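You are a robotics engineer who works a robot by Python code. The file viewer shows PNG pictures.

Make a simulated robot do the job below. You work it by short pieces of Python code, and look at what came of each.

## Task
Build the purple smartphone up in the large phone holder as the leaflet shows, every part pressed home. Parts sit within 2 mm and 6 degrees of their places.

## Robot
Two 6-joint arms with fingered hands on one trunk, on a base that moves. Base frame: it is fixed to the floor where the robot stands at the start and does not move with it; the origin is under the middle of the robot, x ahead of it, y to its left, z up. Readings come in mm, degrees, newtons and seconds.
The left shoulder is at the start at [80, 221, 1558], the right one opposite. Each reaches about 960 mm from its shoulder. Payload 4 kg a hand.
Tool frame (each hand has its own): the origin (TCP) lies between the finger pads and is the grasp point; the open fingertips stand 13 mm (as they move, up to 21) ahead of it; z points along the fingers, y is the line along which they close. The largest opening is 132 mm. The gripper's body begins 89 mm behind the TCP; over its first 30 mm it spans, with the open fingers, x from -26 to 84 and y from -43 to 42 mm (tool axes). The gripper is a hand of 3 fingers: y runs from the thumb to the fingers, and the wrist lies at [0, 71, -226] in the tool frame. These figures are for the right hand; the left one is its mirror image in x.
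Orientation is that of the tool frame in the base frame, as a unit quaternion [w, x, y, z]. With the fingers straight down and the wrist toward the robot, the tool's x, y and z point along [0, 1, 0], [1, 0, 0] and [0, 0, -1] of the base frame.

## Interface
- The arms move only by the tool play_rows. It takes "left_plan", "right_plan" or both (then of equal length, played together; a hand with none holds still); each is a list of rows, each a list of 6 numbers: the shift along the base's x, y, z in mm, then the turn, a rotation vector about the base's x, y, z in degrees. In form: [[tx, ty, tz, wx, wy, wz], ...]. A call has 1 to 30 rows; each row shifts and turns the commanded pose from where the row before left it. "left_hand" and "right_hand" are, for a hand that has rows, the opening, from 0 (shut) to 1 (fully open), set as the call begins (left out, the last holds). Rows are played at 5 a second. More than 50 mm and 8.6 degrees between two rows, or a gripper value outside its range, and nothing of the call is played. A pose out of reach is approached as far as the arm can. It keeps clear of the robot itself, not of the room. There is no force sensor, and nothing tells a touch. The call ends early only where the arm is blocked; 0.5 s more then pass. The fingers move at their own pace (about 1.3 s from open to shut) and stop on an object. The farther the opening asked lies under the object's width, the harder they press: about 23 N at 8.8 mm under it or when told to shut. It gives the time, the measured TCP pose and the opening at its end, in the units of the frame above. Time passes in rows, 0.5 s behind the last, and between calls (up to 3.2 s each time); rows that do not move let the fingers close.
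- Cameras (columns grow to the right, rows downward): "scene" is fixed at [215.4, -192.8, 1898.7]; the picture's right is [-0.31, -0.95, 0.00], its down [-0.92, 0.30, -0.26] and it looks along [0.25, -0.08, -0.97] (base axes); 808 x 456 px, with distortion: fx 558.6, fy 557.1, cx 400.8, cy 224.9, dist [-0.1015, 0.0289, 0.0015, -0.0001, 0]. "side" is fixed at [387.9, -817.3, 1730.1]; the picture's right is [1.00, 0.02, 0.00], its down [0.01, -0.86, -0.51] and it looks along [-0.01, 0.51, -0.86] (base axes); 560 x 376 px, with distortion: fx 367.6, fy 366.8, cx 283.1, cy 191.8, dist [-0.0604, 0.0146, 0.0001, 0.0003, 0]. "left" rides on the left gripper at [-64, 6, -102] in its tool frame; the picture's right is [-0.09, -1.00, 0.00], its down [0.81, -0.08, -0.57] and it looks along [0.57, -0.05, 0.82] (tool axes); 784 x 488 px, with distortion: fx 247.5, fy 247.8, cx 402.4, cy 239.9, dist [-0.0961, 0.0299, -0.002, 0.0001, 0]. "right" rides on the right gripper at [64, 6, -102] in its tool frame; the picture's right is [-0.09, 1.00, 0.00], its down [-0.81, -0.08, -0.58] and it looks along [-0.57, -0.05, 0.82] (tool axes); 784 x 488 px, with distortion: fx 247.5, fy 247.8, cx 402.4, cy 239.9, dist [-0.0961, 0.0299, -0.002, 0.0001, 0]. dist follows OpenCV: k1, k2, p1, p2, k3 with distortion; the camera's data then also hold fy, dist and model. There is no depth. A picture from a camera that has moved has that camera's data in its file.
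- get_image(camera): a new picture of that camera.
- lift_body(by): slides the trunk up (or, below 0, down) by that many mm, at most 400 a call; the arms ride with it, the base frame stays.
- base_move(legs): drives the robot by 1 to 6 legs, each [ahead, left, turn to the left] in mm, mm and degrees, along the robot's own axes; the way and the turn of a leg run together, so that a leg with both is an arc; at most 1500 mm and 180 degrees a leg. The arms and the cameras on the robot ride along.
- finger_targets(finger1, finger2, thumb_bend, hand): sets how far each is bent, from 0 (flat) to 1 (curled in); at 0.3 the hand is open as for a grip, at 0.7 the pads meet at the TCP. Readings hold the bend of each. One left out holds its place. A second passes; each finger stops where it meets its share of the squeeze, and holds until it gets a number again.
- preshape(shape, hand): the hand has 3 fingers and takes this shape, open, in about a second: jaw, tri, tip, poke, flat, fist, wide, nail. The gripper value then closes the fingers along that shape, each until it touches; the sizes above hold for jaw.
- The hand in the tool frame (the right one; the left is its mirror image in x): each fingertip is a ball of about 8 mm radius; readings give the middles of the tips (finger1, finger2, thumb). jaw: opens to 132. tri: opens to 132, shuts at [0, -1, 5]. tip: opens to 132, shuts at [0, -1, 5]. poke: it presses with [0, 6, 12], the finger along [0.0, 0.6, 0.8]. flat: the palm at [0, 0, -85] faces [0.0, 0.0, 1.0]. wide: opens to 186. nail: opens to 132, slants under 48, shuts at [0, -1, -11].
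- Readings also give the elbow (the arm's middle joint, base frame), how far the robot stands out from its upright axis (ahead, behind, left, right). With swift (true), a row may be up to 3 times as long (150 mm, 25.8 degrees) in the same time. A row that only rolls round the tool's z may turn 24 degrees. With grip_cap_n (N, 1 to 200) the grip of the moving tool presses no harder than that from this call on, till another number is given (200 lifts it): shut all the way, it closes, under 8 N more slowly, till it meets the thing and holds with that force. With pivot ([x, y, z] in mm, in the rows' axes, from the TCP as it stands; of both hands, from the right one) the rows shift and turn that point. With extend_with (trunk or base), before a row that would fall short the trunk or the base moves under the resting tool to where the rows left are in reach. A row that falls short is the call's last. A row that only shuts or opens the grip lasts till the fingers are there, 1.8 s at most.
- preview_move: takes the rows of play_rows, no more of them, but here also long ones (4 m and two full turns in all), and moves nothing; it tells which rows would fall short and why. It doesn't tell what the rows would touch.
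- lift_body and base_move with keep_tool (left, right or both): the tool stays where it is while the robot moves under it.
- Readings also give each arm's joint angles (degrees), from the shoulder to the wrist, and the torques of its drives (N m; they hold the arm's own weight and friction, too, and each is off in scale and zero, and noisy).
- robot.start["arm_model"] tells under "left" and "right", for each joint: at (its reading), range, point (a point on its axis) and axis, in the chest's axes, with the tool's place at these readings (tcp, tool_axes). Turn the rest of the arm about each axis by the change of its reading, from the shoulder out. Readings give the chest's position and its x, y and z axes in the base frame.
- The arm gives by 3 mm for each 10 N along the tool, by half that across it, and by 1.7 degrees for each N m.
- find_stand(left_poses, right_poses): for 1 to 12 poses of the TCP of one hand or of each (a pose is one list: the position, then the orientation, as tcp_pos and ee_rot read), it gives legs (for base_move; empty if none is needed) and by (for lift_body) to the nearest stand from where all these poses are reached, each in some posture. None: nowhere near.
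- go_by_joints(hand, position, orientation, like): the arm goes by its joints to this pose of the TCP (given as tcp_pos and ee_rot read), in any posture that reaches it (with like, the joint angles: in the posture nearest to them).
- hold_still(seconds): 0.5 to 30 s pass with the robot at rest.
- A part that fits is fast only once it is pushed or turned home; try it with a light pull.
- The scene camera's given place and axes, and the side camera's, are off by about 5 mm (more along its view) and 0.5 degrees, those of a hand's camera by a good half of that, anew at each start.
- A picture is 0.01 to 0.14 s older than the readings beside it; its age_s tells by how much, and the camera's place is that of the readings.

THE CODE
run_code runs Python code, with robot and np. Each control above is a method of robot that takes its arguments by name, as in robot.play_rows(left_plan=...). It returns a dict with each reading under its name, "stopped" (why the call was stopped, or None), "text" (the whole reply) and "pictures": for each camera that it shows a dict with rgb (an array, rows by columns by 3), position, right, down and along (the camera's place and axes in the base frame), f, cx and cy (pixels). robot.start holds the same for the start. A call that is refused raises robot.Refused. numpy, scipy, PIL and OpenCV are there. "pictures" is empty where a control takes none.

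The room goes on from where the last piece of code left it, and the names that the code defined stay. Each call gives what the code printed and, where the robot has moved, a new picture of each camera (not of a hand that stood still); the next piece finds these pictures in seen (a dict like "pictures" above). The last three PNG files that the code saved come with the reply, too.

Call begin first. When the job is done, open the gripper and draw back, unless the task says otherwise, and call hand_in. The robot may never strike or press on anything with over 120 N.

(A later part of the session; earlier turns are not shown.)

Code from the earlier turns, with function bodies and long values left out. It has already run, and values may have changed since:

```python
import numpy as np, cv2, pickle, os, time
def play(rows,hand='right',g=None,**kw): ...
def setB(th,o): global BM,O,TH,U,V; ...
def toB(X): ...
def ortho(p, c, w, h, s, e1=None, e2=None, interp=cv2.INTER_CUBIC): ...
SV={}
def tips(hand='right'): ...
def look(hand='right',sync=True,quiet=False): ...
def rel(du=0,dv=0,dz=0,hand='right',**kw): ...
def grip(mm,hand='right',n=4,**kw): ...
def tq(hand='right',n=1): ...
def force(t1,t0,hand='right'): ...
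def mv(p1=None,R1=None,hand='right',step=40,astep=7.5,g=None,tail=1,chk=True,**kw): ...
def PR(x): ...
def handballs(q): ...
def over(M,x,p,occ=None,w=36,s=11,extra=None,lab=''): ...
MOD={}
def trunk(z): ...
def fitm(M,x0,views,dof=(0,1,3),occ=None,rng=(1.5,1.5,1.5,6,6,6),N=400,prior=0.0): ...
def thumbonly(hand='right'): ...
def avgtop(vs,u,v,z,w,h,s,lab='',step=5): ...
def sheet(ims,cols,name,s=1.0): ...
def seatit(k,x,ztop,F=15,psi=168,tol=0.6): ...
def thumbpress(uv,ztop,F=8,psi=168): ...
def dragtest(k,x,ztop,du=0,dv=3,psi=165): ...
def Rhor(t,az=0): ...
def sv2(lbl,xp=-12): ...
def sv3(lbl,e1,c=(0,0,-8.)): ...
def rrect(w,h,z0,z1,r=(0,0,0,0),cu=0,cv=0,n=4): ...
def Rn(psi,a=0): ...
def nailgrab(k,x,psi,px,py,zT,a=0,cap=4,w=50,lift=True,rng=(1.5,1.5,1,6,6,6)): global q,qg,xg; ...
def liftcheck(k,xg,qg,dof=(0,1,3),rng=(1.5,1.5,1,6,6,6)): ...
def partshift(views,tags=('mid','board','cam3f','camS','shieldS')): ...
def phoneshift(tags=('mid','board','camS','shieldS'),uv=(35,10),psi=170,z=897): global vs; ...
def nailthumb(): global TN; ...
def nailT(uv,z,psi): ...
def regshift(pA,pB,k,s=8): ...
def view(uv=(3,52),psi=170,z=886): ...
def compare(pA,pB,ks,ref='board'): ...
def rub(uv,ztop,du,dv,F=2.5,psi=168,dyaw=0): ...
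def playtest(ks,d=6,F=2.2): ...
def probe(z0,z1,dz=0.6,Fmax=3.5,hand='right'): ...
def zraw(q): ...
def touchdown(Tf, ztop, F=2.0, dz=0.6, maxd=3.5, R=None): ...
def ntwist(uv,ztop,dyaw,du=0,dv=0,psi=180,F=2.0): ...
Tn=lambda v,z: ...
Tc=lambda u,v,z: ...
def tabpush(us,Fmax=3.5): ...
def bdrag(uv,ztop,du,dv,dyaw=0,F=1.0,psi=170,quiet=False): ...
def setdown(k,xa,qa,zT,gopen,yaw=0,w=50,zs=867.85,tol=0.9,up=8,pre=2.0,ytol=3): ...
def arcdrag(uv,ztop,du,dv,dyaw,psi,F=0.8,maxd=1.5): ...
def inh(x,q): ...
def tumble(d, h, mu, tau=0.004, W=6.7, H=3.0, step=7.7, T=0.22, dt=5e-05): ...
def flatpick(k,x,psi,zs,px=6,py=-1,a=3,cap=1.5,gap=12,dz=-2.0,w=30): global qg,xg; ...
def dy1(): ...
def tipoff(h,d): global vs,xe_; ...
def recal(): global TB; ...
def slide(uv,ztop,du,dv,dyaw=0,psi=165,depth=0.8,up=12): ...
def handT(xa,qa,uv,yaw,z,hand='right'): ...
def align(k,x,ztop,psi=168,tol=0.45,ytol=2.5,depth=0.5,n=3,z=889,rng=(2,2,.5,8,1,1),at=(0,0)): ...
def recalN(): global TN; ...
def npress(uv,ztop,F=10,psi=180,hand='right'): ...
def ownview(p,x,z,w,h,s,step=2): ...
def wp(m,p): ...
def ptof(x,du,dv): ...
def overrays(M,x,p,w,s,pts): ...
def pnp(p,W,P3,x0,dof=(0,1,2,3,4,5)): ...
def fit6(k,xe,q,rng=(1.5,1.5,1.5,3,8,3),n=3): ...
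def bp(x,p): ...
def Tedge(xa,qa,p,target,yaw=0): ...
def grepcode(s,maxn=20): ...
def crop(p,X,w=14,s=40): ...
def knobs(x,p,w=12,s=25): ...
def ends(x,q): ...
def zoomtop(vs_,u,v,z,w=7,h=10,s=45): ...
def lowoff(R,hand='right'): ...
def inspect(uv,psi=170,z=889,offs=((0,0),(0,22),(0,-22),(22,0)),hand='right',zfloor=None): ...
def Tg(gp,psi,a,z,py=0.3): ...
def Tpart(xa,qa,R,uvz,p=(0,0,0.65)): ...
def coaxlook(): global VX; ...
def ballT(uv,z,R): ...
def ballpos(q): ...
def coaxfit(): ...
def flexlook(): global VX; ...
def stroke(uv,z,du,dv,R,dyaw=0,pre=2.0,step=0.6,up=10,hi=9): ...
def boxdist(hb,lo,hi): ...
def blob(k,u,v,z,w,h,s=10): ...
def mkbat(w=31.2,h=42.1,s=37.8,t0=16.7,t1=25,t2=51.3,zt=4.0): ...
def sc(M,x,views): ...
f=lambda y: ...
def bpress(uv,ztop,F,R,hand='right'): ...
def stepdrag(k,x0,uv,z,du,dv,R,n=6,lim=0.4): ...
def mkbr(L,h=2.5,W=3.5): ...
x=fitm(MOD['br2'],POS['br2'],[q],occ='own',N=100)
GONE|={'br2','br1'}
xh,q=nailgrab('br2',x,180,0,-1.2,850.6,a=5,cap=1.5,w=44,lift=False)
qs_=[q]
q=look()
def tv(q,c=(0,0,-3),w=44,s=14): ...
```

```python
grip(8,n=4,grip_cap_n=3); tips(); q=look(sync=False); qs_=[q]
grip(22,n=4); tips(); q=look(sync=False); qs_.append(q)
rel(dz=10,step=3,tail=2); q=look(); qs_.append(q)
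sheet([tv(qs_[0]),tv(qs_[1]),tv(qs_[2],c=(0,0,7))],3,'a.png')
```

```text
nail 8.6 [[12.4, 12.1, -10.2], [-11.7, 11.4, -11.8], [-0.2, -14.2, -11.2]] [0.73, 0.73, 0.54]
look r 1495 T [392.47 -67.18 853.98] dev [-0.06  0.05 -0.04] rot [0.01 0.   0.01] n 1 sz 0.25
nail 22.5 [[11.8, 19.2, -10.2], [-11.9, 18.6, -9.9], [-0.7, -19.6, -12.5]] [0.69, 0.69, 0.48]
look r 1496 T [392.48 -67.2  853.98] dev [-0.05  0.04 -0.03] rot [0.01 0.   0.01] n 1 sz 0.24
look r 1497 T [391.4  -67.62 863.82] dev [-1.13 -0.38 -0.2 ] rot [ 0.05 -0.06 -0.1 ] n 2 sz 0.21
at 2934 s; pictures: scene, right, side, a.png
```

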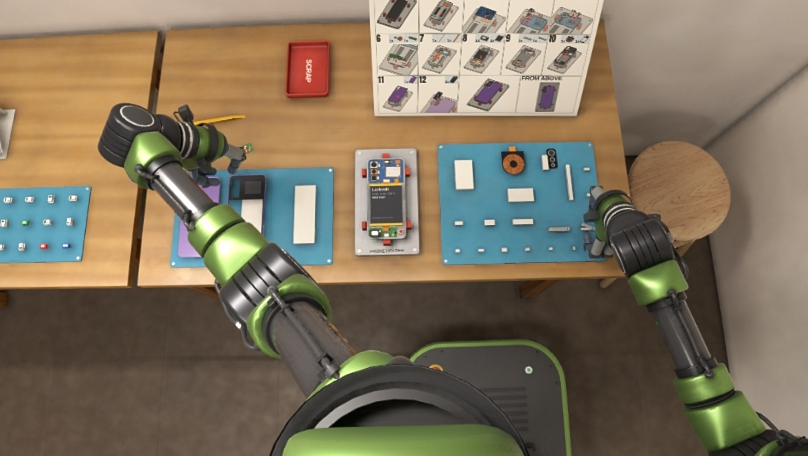

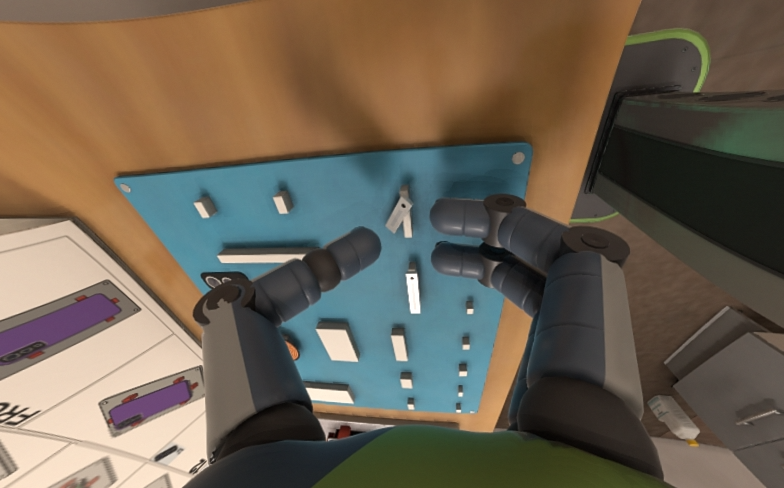

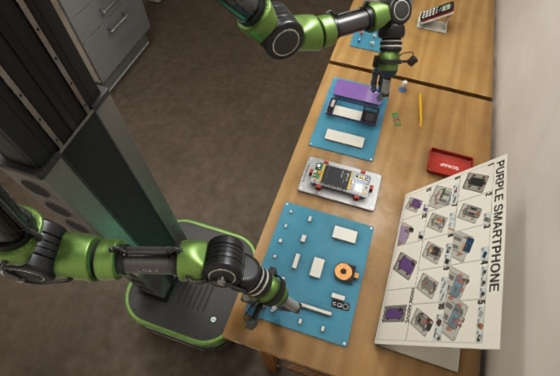

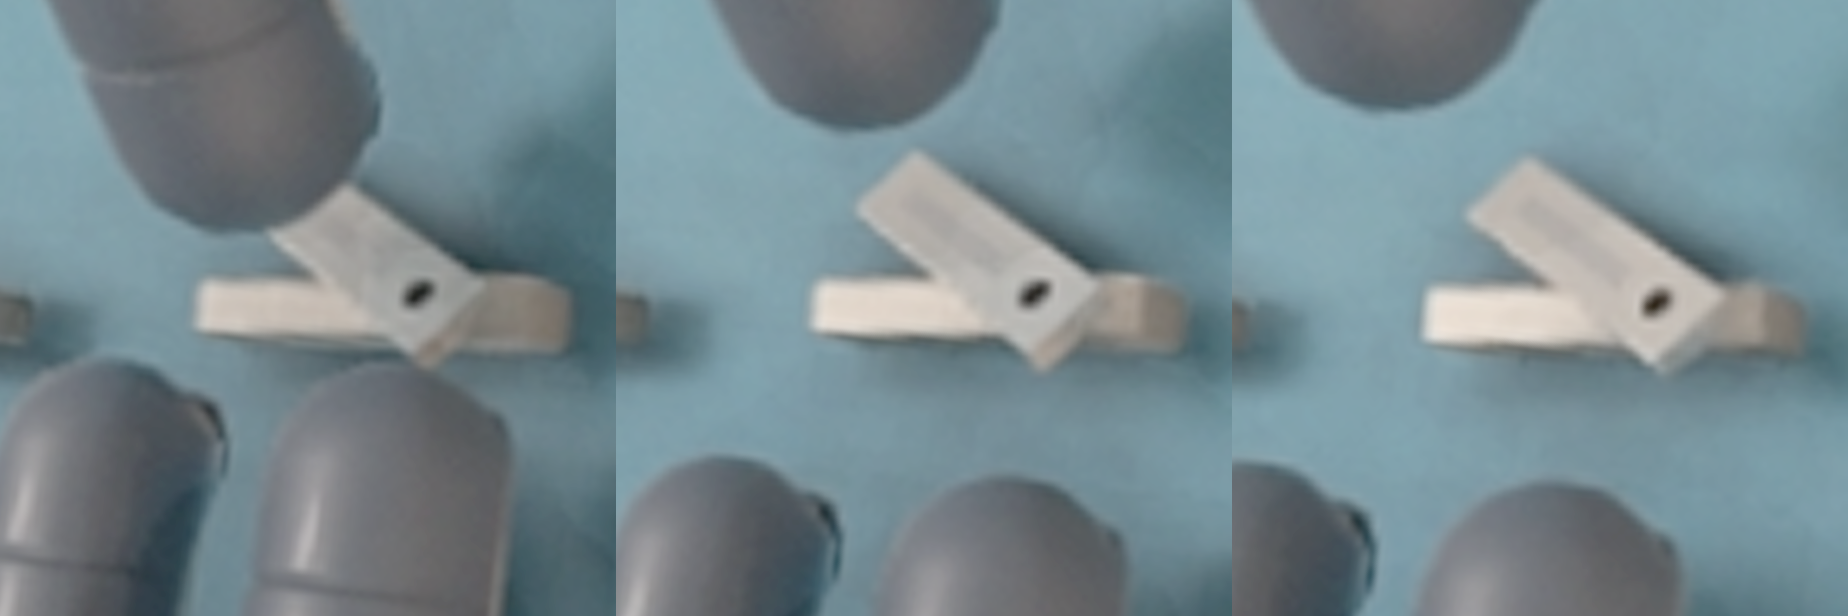

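```python
grepcode('Rhor(',10); grepcode('sv3(',8)
x=fitm(MOD['br2'],[392,-61,848,-33,0,0],[q],dof=(0,1,2,3,4,5),occ='own',rng=(4,4,2,10,20,20),N=1500); print(x,fitm.score)
sheet([over(MOD['br2'],x,q,handballs(q),w=50,s=12)],1,'a.png')
```

```text
code124: R=Rhor(t,az); T=B(*c)-R@MT['left']; b=bestik(T,R,'left'); print(t,az,c,None if b is None else (np.round(b[0]),round(b[1])))
code125: Rl=Rhor(8,30); cl_=B(-20,-60,1040); Tl=cl_-Rl@MT['left']
code126: Rl=Rhor(-4,30); Tl=cl_-Rl@MT['left']; print(pathok(Tl,Rl,'left')); mv(Tl,Rl,'left',tail=2); resync('left')
code128: grip(g_,n=7); waitf(); ims.append(sv3('j%d'%g_,(0,1,0),(-12,0,5)))
code128: ims.append(sv3('w10',(1,0,0),(0,10,-5)))
code128: mv(EST['right'][0]+[0,0,8],Rt(130),tail=3); resync('right'); ims.append(sv3('w10b',(1,0,0),(0,10,-5)))
[392.21 -63.1  849.36 -33.34 -19.73 -20.09] (0.59, 126)
at 2934 s; pictures: a.png
```

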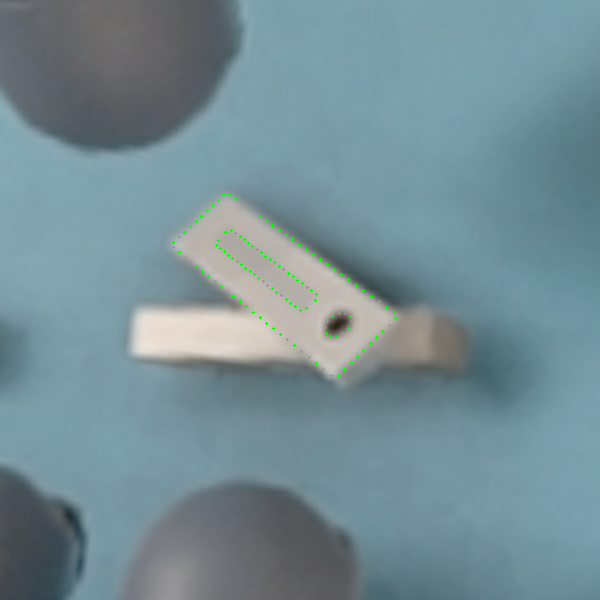

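```python
print(list(SV))
def sv4(lbl,xp=-8):
    p=SV[lbl]; tp,Rr_=p['rp']; im=np.ascontiguousarray((255*(ortho(p,tp+Rr_@np.array([xp,0,-8.]),80,36,12,Rr_[:,1],-Rr_[:,2])/255)**0.8).astype(np.uint8))
    for y in range(-35,36,5):
        for z in range(-25,10,5): cv2.circle(im,(int(480+y*12),int(216+(z+8)*12)),2 if (y or z) else 5,(255,0,255),-1)
    cv2.putText(im,lbl+' '+str(p['rtips'][1:].tolist()),(5,20),0,0.6,(255,0,0),2); print(Rr_.T@(p['position']-tp)); return im
sheet([sv4(k) for k in SV],2,'a.png')
```

```text
['nail0.22', 'nail0.36', 'nail0.45', 'jaw0.55', 'jaw0.25', 'jaw0.08', 'tip0.55', 'tip0.25', 'tip0.08', 'nail f2 .5', 'f1 .68 th .52', 'f1 .75 th .68', 'f1 .6 th .6 f2 .9', 'poke', 'fist', 'n16', 'n4', 'n28', 'n44']
[-64.67   0.57   8.29]
[-64.67   0.57   8.29]
[-64.67   0.57   8.29]
[-64.67   0.57   8.29]
[-64.67   0.57   8.29]
[-64.67   0.57   8.29]
[-64.67   0.57   8.29]
[-64.67   0.57   8.29]
[-64.67   0.57   8.29]
[-64.65   0.56   1.6 ]
[-64.56   0.58   1.56]
[-64.56   0.58   1.56]
[-64.56   0.58   1.56]
[-64.65   0.56   1.6 ]
[-64.63   0.63   1.68]
[-64.81  -3.36  -3.14]
[-65.    -3.37  -3.13]
[-65.    -3.37  -3.23]
[-65.    -3.37  -3.33]
at 2934 s; pictures: a.png
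```

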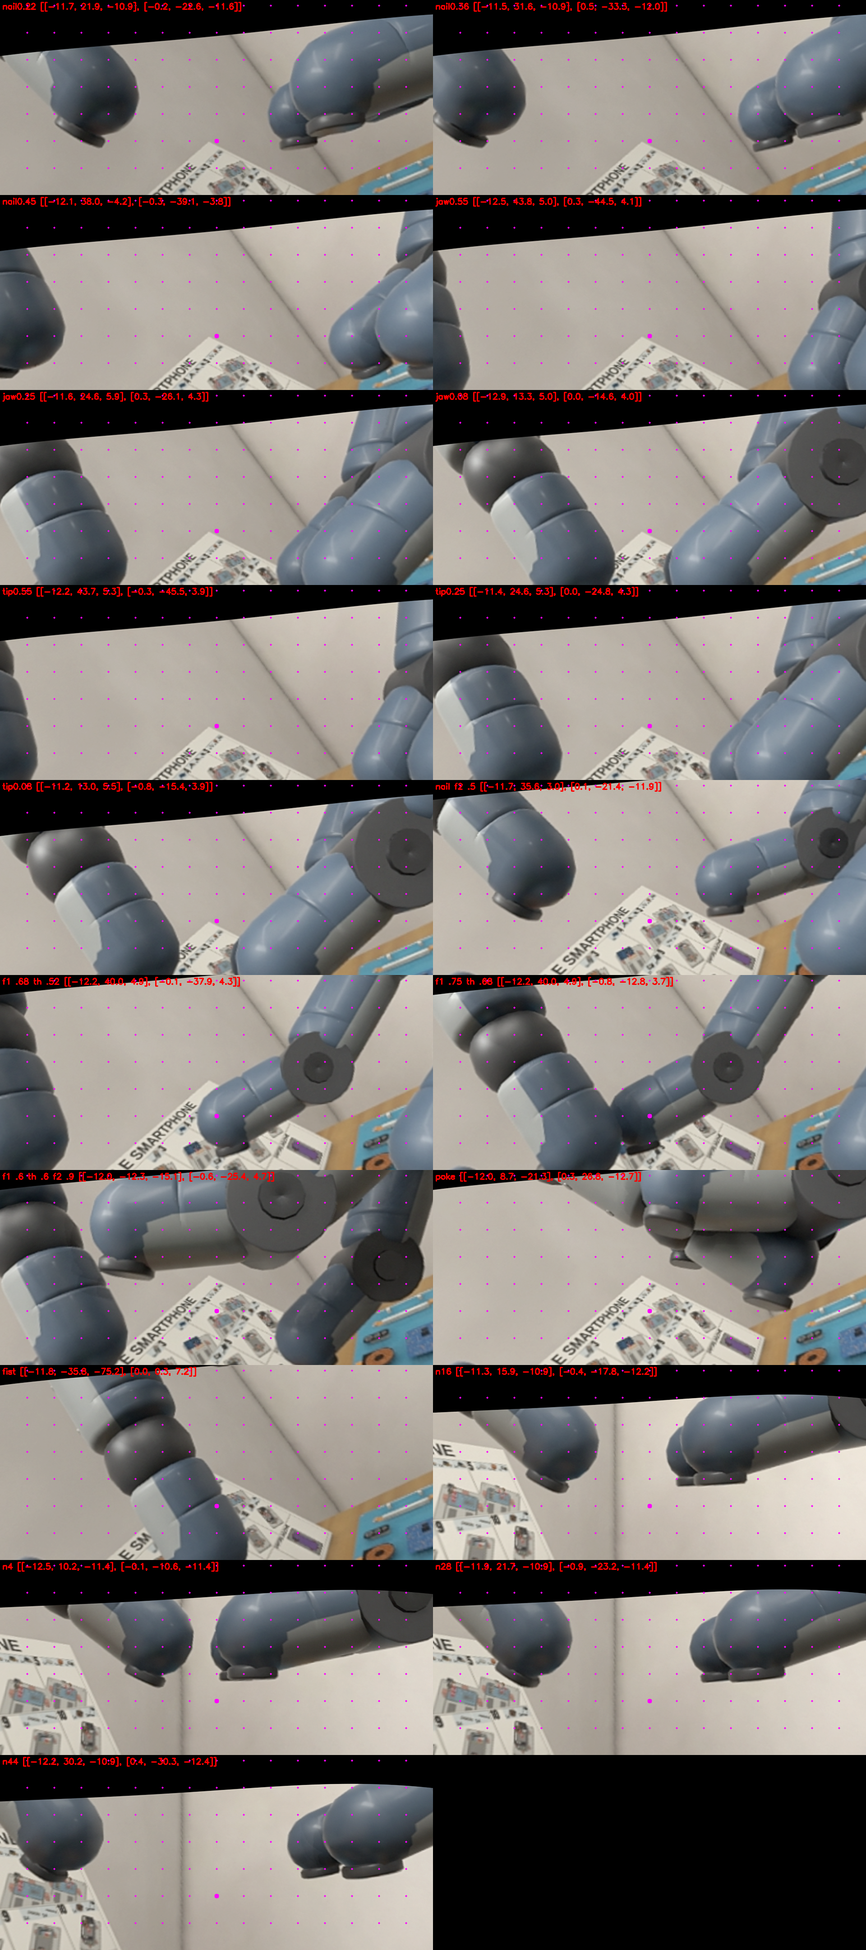

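```python
sheet([sv4(k,0) for k in ('n4','n16','n28','n44')]+[sv4(k,-12) for k in ('n4','n28')],2,'a.png')
```

```text
[-65.    -3.37  -3.13]
[-64.81  -3.36  -3.14]
[-65.    -3.37  -3.23]
[-65.    -3.37  -3.33]
[-65.    -3.37  -3.13]
[-65.    -3.37  -3.23]
at 2934 s; pictures: a.png
```

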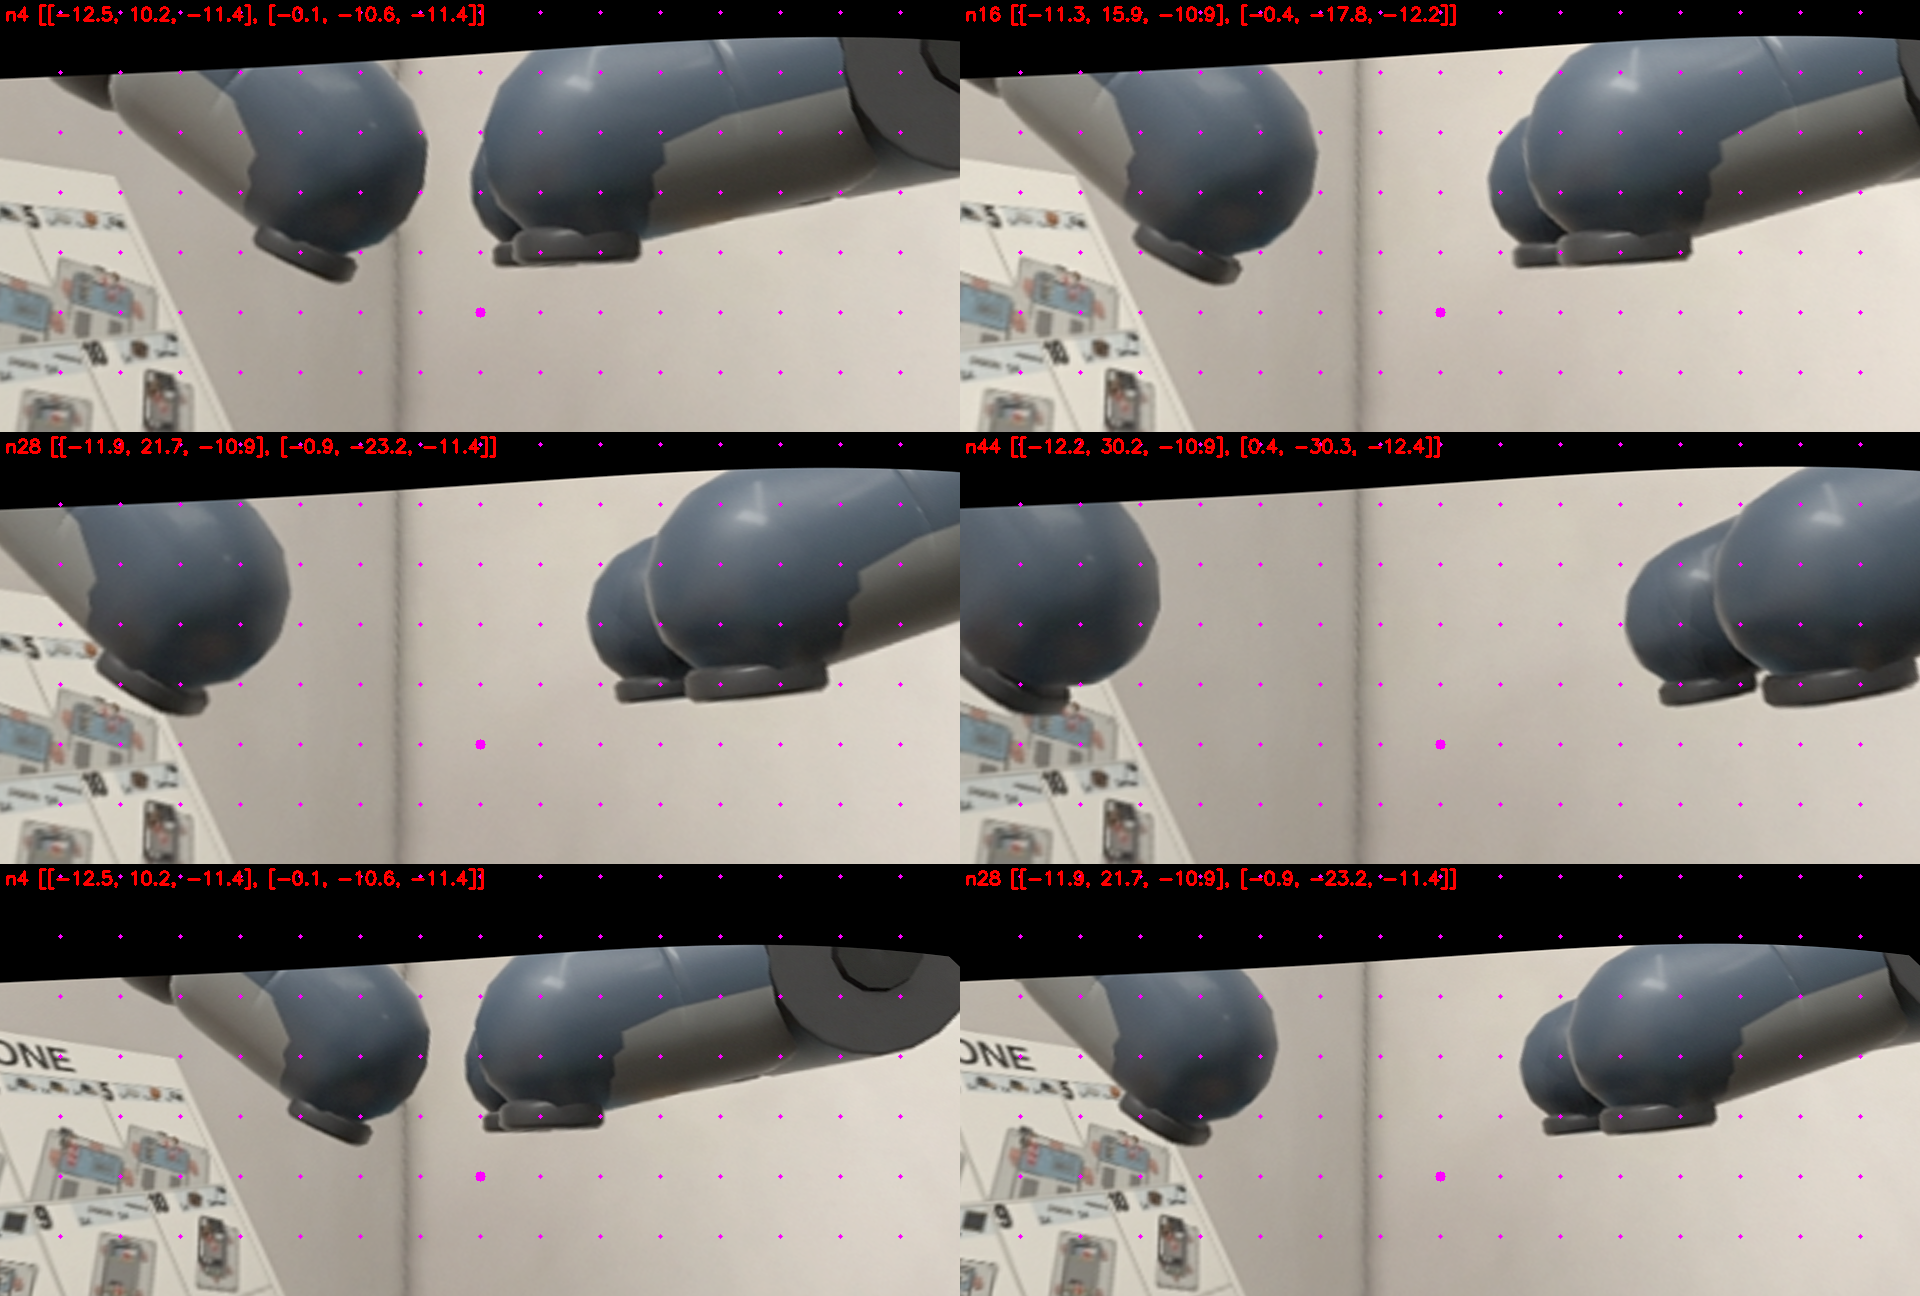

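```python
xl=x.copy()
rel(dz=22,step=8,tail=0); thumbonly(); recal()
vs=inspect((392,-60),psi=176,z=876,offs=((0,0),(-30,10),(0,28)))
xl=fitm(MOD['br2'],xl,vs,dof=(0,1,2,3,4,5),occ='own',rng=(1.5,1.5,1.5,4,8,8),N=300); print(xl,fitm.score)
print([toB(bp(xl,(a,b,2.4))) for a in (-13.45,13.45) for b in (-3.5,3.5)], PR(xl)[:,2]@BM)
sheet([over(MOD['br2'],xl,p,handballs(p),w=50,s=12) for p in vs],3,'a.png')
```

```text
fingers 145.2 [[12.4, 104.0, -13.0], [-11.8, 103.6, -13.4], [0.3, -54.6, 4.2]] [0.0, 0.0, 0.42]
TB [  0.   -55.07   3.95] [  0.  -55.3   4.2] [  0.3 -54.6   4.2]
[392.62 -63.35 850.1  -32.97 -18.83 -21.66] (0.66, 314)
[array([379.38, -58.78, 848.44]), array([383.35, -53.45, 846.23]), array([401.26, -71.02, 858.19]), array([405.23, -65.69, 855.98])] [-0.13  0.46  0.88]
at 2944 s; pictures: scene, right, side, a.png
```

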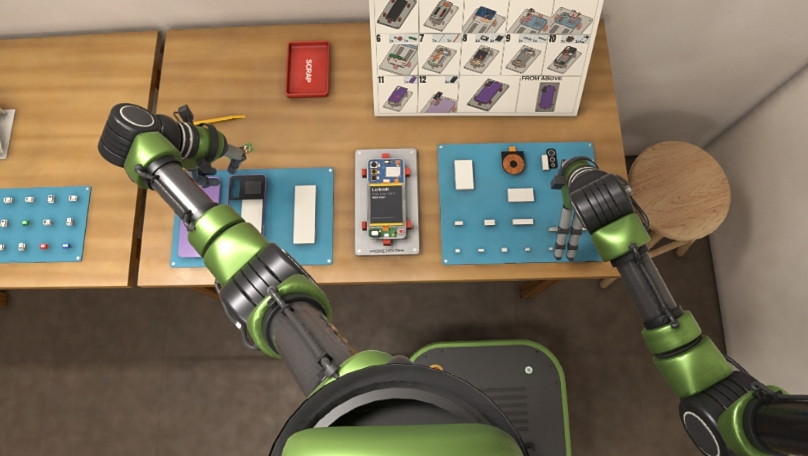

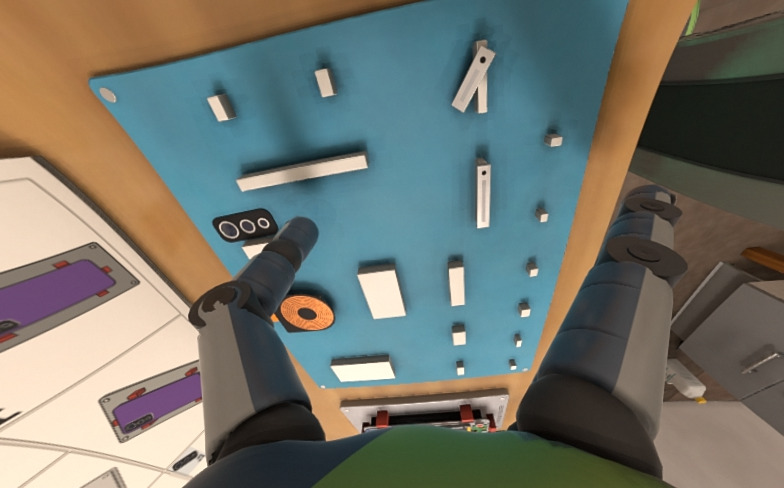

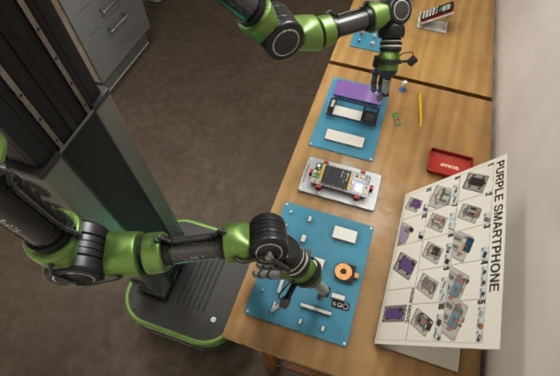

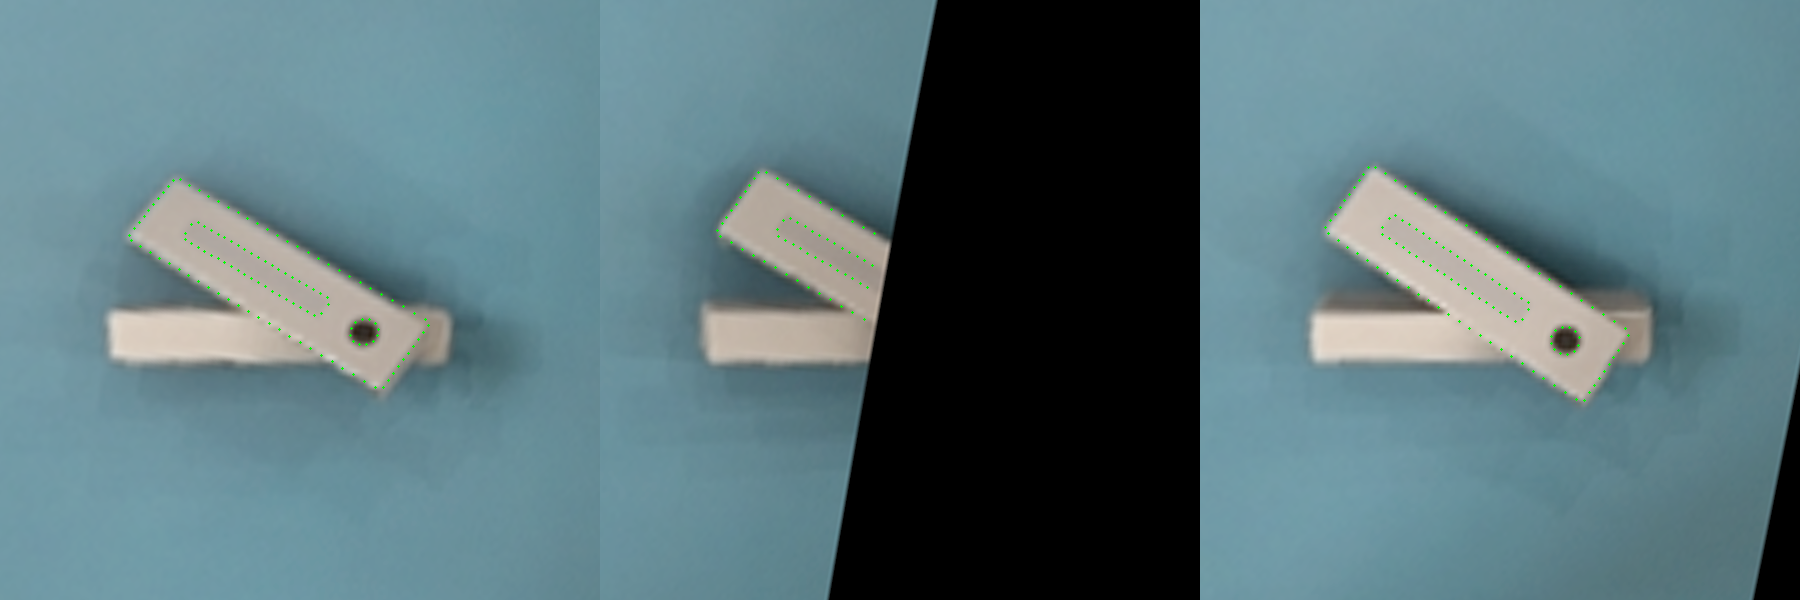

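```python
Rb=Rn(176,4)
def ballpath(pts,R,step=1.0,tail=2):
    for p in pts: mv(ballT(p[:2],p[2],R),R,step=step,tail=0,chk=False)
    play([[0]*6]*tail)
c=(383.6,-55.0)
mv(ballT(c,862,Rb),Rb,step=20,tail=1); look(quiet=True)
for i in range(2): mv(ballT(c,851,Rb),Rb,step=4,tail=2); q=look(quiet=True)
print(ballpos(q)); t0=tq(); ims=[over(MOD['br2'],xl,q,handballs(q),w=60,s=10)]
mv(ballT(c,847.2,Rb),Rb,step=0.7,tail=2); q=look(sync=False,quiet=True); print(ballpos(q),force(tq(),t0)); ims.append(over(MOD['br2'],xl,q,handballs(q),w=60,s=10))
ballpath([(382,-50,846.6),(379.5,-42,846.1)],Rb); q=look(sync=False,quiet=True); print(ballpos(q),force(tq(),t0)); ims.append(over(MOD['br2'],xl,q,handballs(q),w=60,s=10))
sheet(ims,3,'a.png')
```

```text
[383.9  -54.35 851.36]
[383.19 -55.53 847.5 ] [ 0.1  -1.2   2.85]
[379.34 -42.82 846.  ] [ 0.13 -1.36  1.56]
at 2953 s; pictures: scene, right, side, a.png
```

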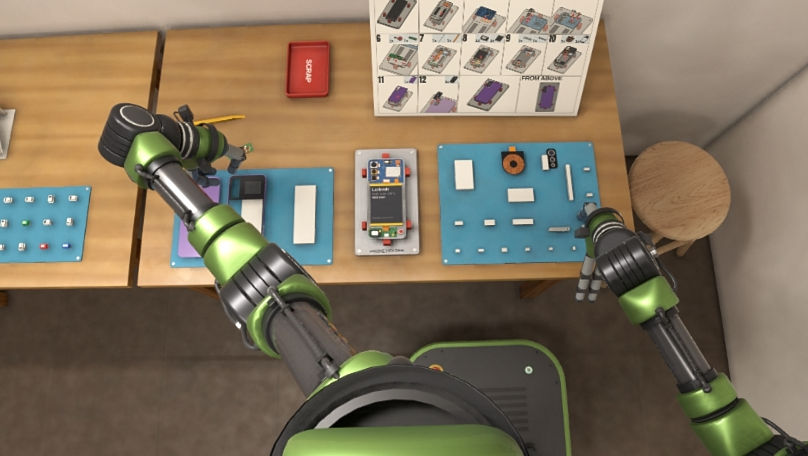

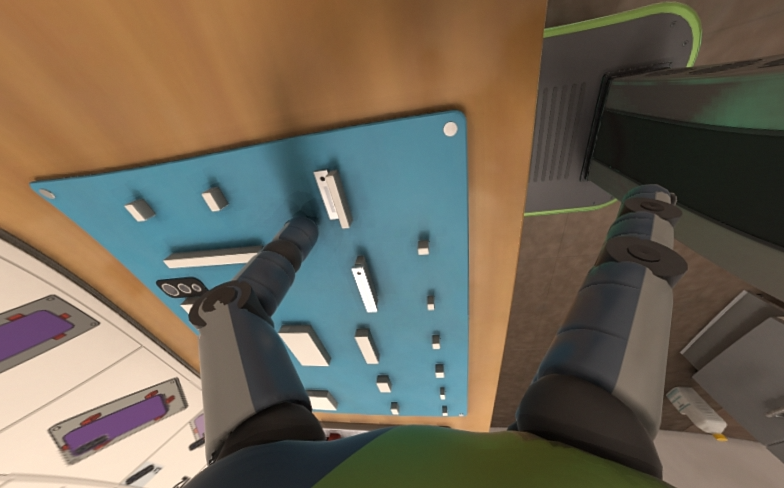

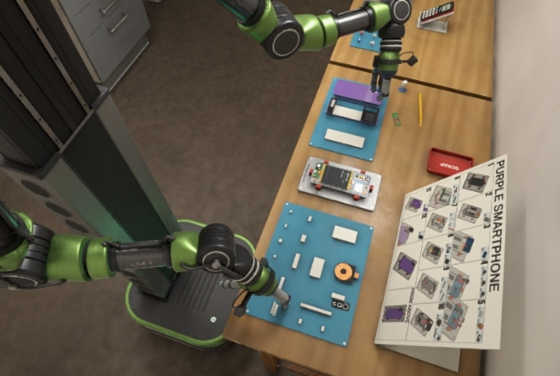

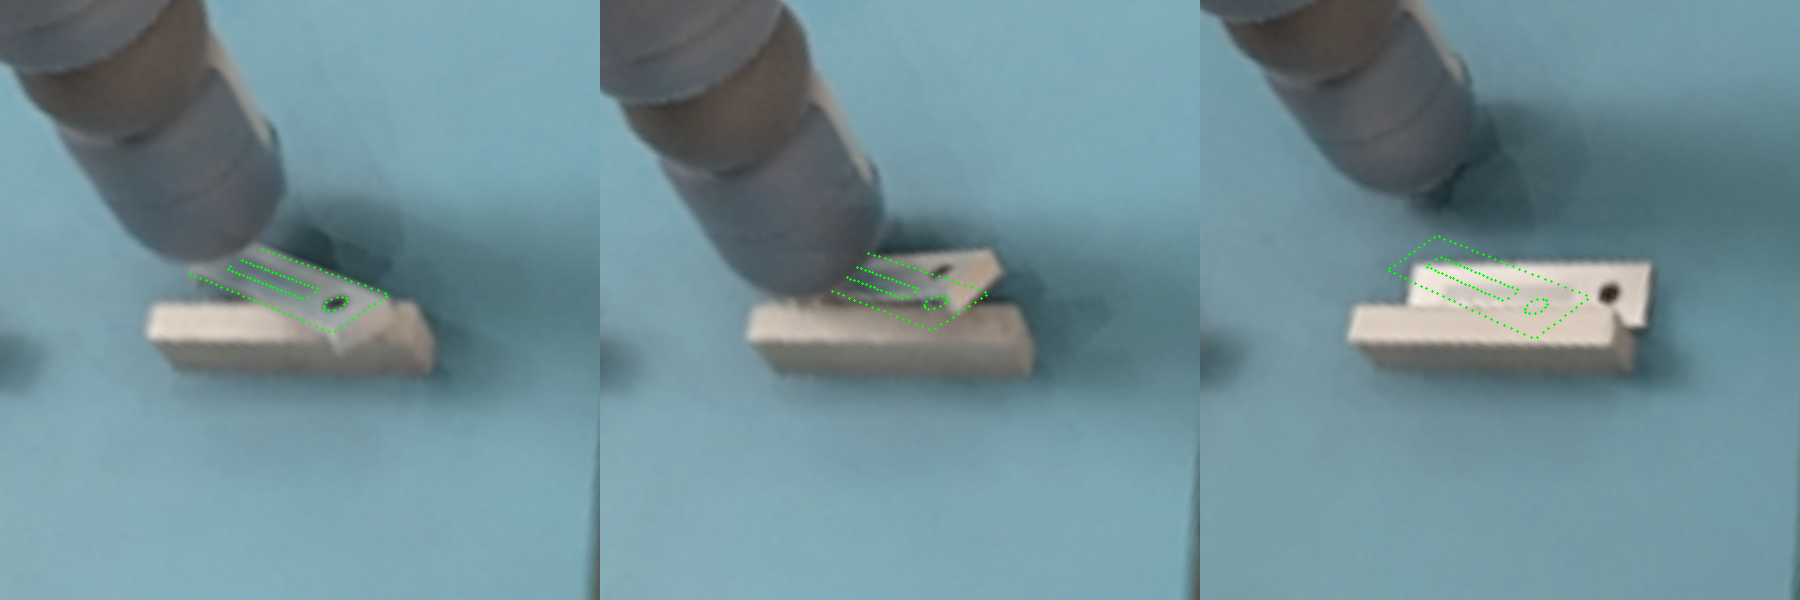

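```python
rel(dz=15,step=6,tail=0)
vs=inspect((396,-60),psi=176,z=876,offs=((0,4),(-25,25),(20,25)))
x=fitm(MOD['br2'],[396,-60.5,844.2,0],vs,dof=(0,1,2,3),occ='own',rng=(4,2,1,6,8,8),N=500); print(x,fitm.score)
sheet([over(MOD['br2'],x,p,handballs(p),w=50,s=12) for p in vs]+[avgtop(vs[:1],394,-62,851.9,50,30,12,'rest')],3,'a.png')
```

```text
[394.8  -60.91 844.95  -0.08   0.     0.  ] (0.65, 339)
at 2958 s; pictures: scene, right, side, a.png
```

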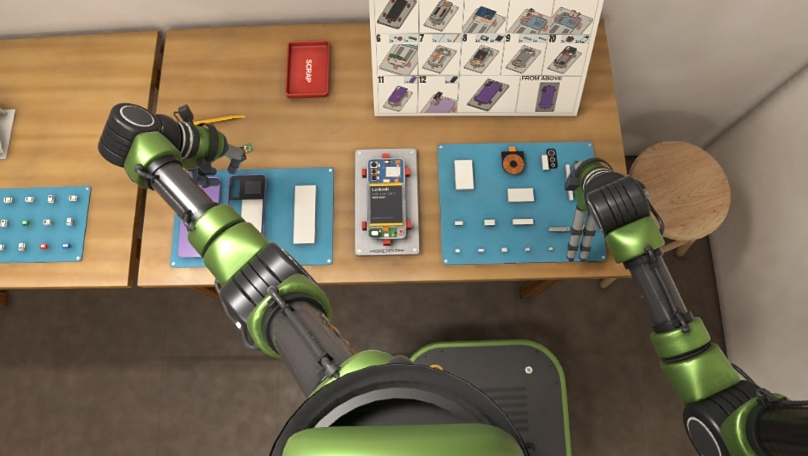

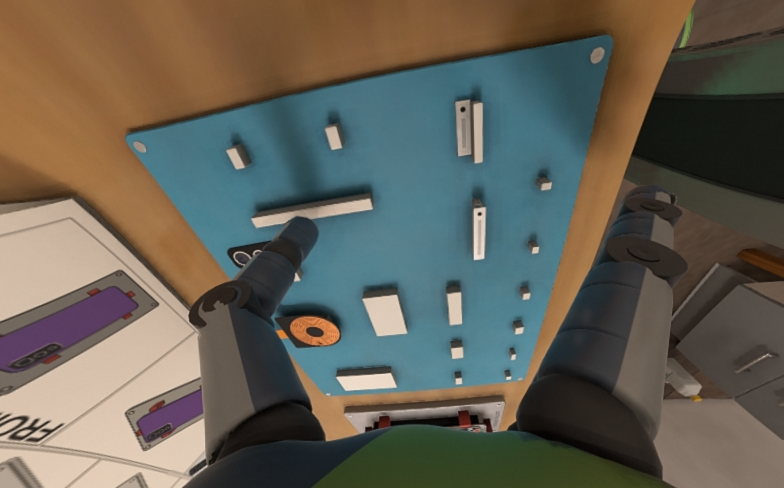

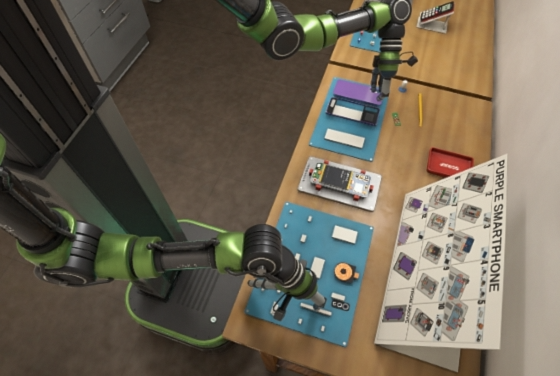

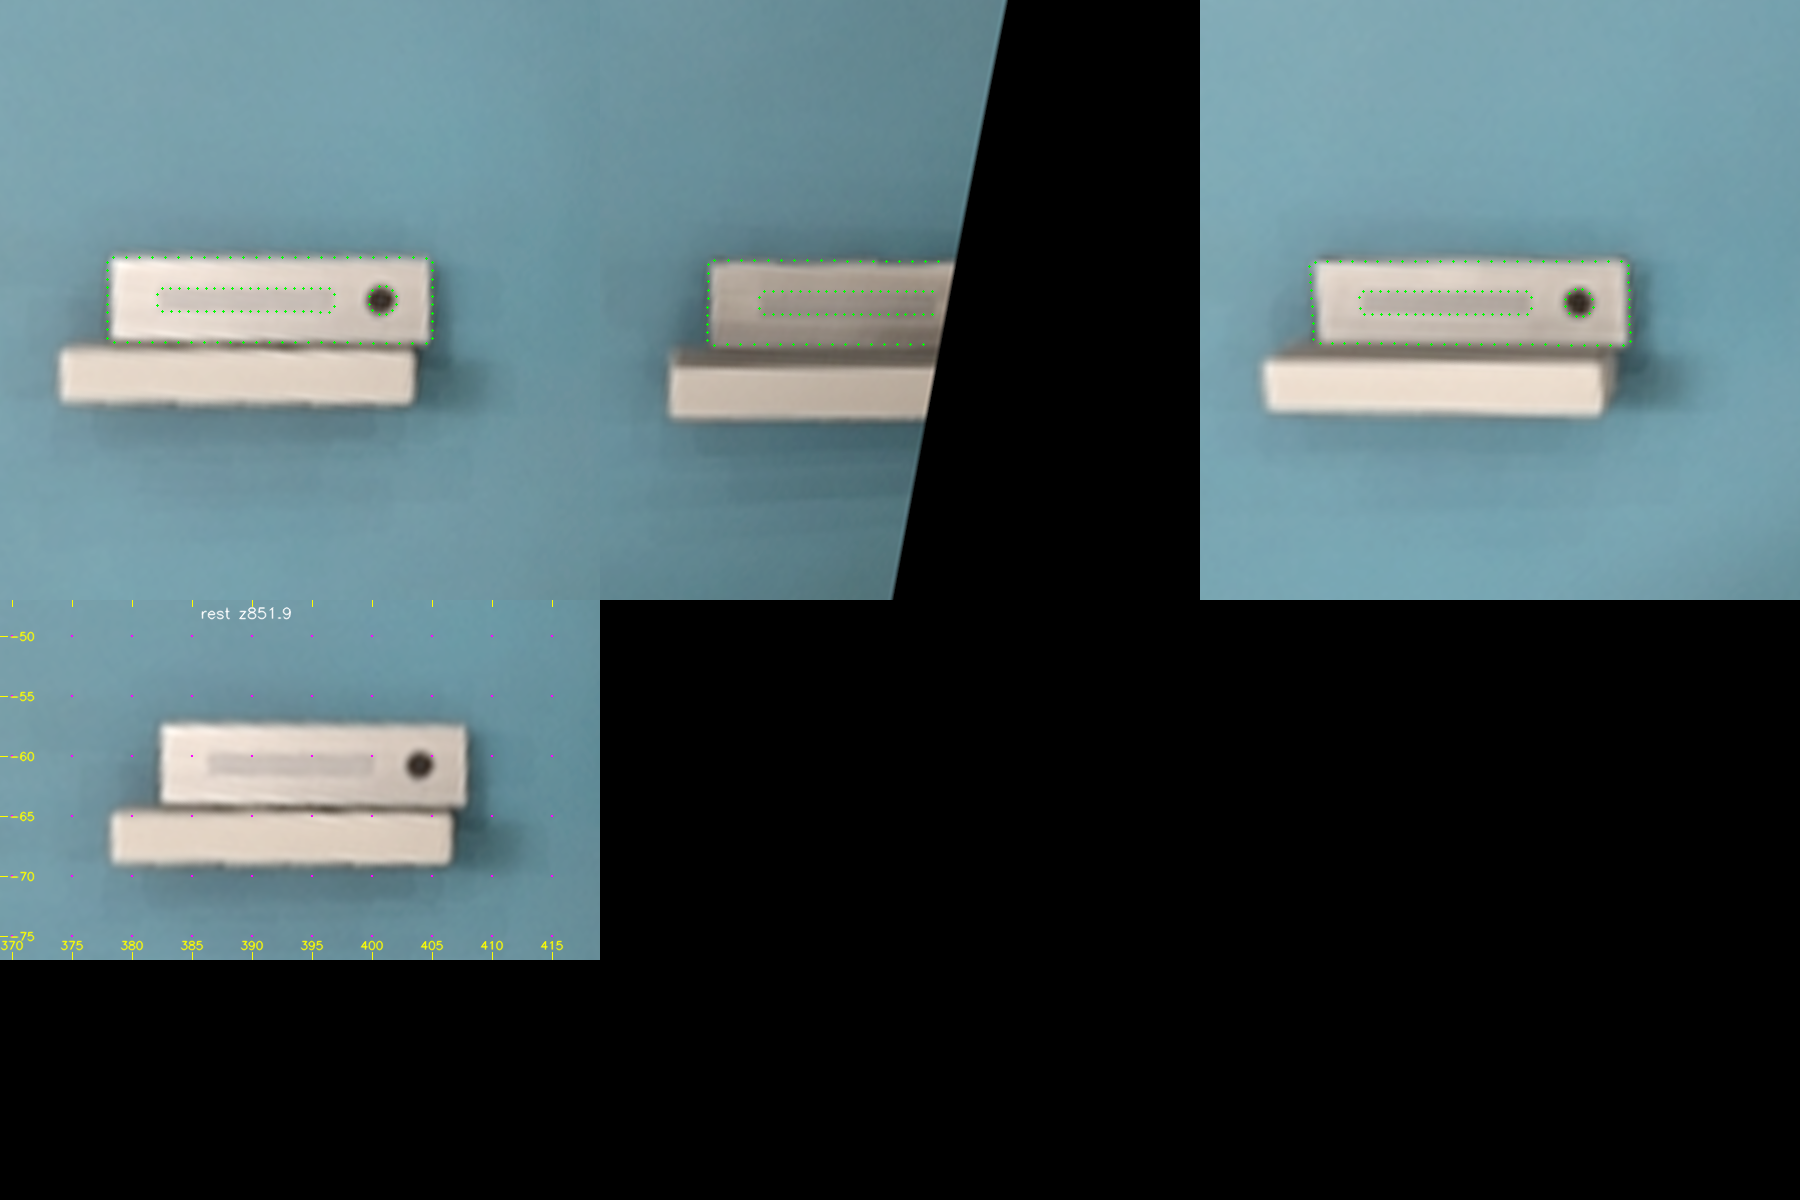

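```python
Rb=Rn(176,4); xm=x.copy(); xm[2]=844.2
c=(395,-56.3)
mv(ballT(c,862,Rb),Rb,step=20,tail=1); look(quiet=True)
for i in range(3): mv(ballT(c,849.5,Rb),Rb,step=4,tail=2); q=look(quiet=True)
print(ballpos(q)); t0=tq(); ims=[over(MOD['br2'],xm,q,handballs(q),w=60,s=10)]
mv(ballT(c,845.7,Rb),Rb,step=0.7,tail=2); q=look(sync=False,quiet=True); print(ballpos(q),force(tq(),t0)); ims.append(over(MOD['br2'],xm,q,handballs(q),w=60,s=10))
ballpath([(395,-46,845.7)],Rb); q=look(sync=False,quiet=True); print(ballpos(q),force(tq(),t0)); ims.append(over(MOD['br2'],xm,q,handballs(q),w=60,s=10))
sheet(ims,3,'a.png')
```

```text
[395.86 -56.37 850.09]
[395.01 -56.66 846.48] [-0.18  0.48  1.9 ]
[394.92 -46.37 845.77] [ 0.05 -0.48  0.05]
at 2968 s; pictures: scene, right, side, a.png
```

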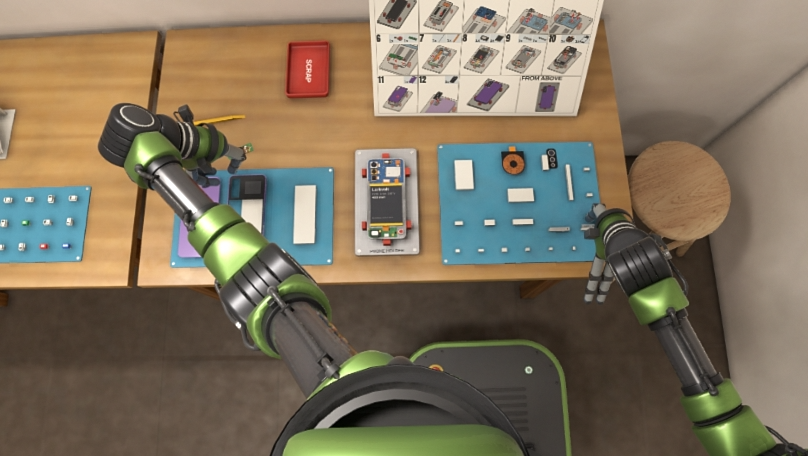

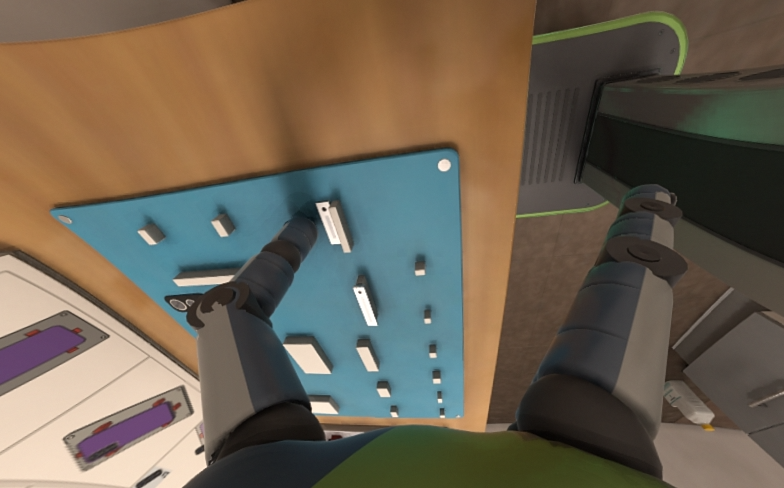

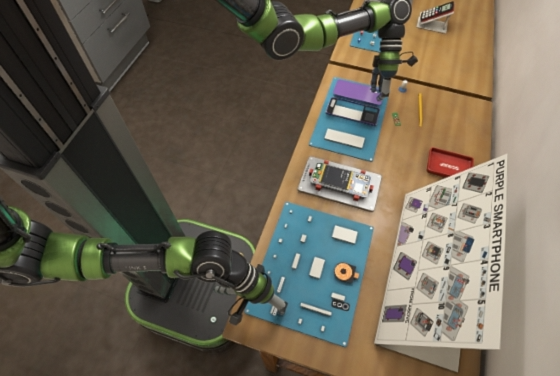

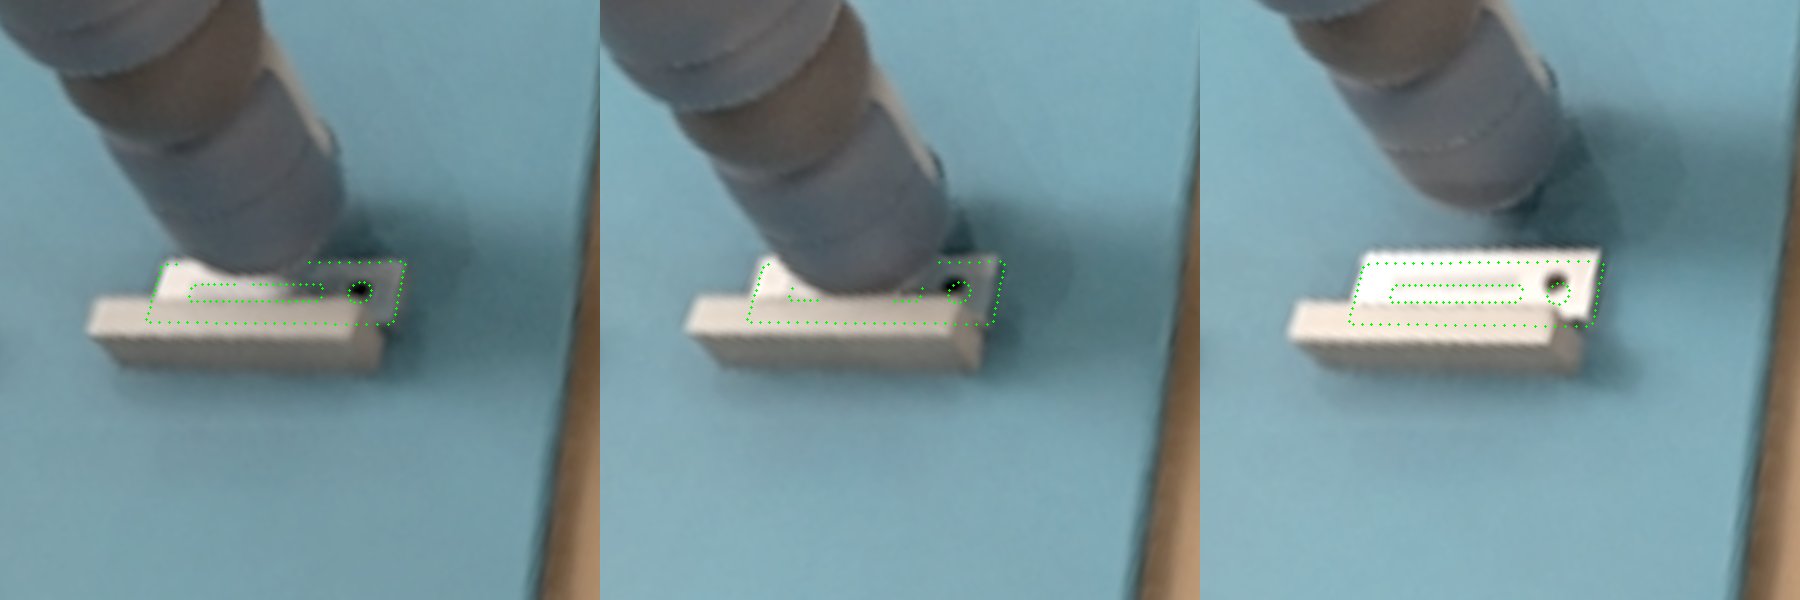

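```python
def brfit(k,x,q,rng=(2,3,.5,8,1,1)):
    x_=fitm(MOD[k],x,[q],occ='own',rng=rng,N=300); return x_
MOD['br2']=mkbr(13.3,2.4)
xm=brfit('br2',xm+[0,.7,0,0,0,0],q); print(xm,fitm.score); ims=[]
for i in range(3):
    c=(xm[0],max(-56.7,xm[1]-0.5))
    rel(dz=849.5-ballpos(q)[2],step=3,tail=0); mv(ballT(c,849.5,Rb),Rb,step=4,tail=2); look(quiet=True); mv(ballT(c,849.5,Rb),Rb,step=4,tail=2); look(quiet=True)
    mv(ballT(c,845.4,Rb),Rb,step=0.9,tail=2); q=look(sync=False,quiet=True); b0=ballpos(q)
    ballpath([(c[0],c[1]+7,845.4)],Rb,step=0.7); rel(dz=5,step=2,tail=2); q=look(quiet=True)
    xm=brfit('br2',xm+[0,3,0,0,0,0],q,rng=(2,4.5,.5,12,1,1)); print(b0,xm,fitm.score); ims.append(over(MOD['br2'],xm,q,handballs(q),w=60,s=10))
    if xm[1]>-54: break
sheet(ims,3,'a.png')
```

```text
[394.36 -59.62 844.2   -0.91   0.     0.  ] (0.65, 126)
[394.78 -56.05 846.8 ] [393.87 -60.21 844.2   -1.24   0.     0.  ] (0.58, 126)
[394.03 -57.12 846.29] [394.38 -61.89 844.2    5.86   0.     0.  ] (0.48, 126)
[393.11 -55.87 845.56] [394.24 -61.78 844.2    4.56   0.     0.  ] (0.53, 126)
at 2994 s; pictures: scene, right, side, a.png
```

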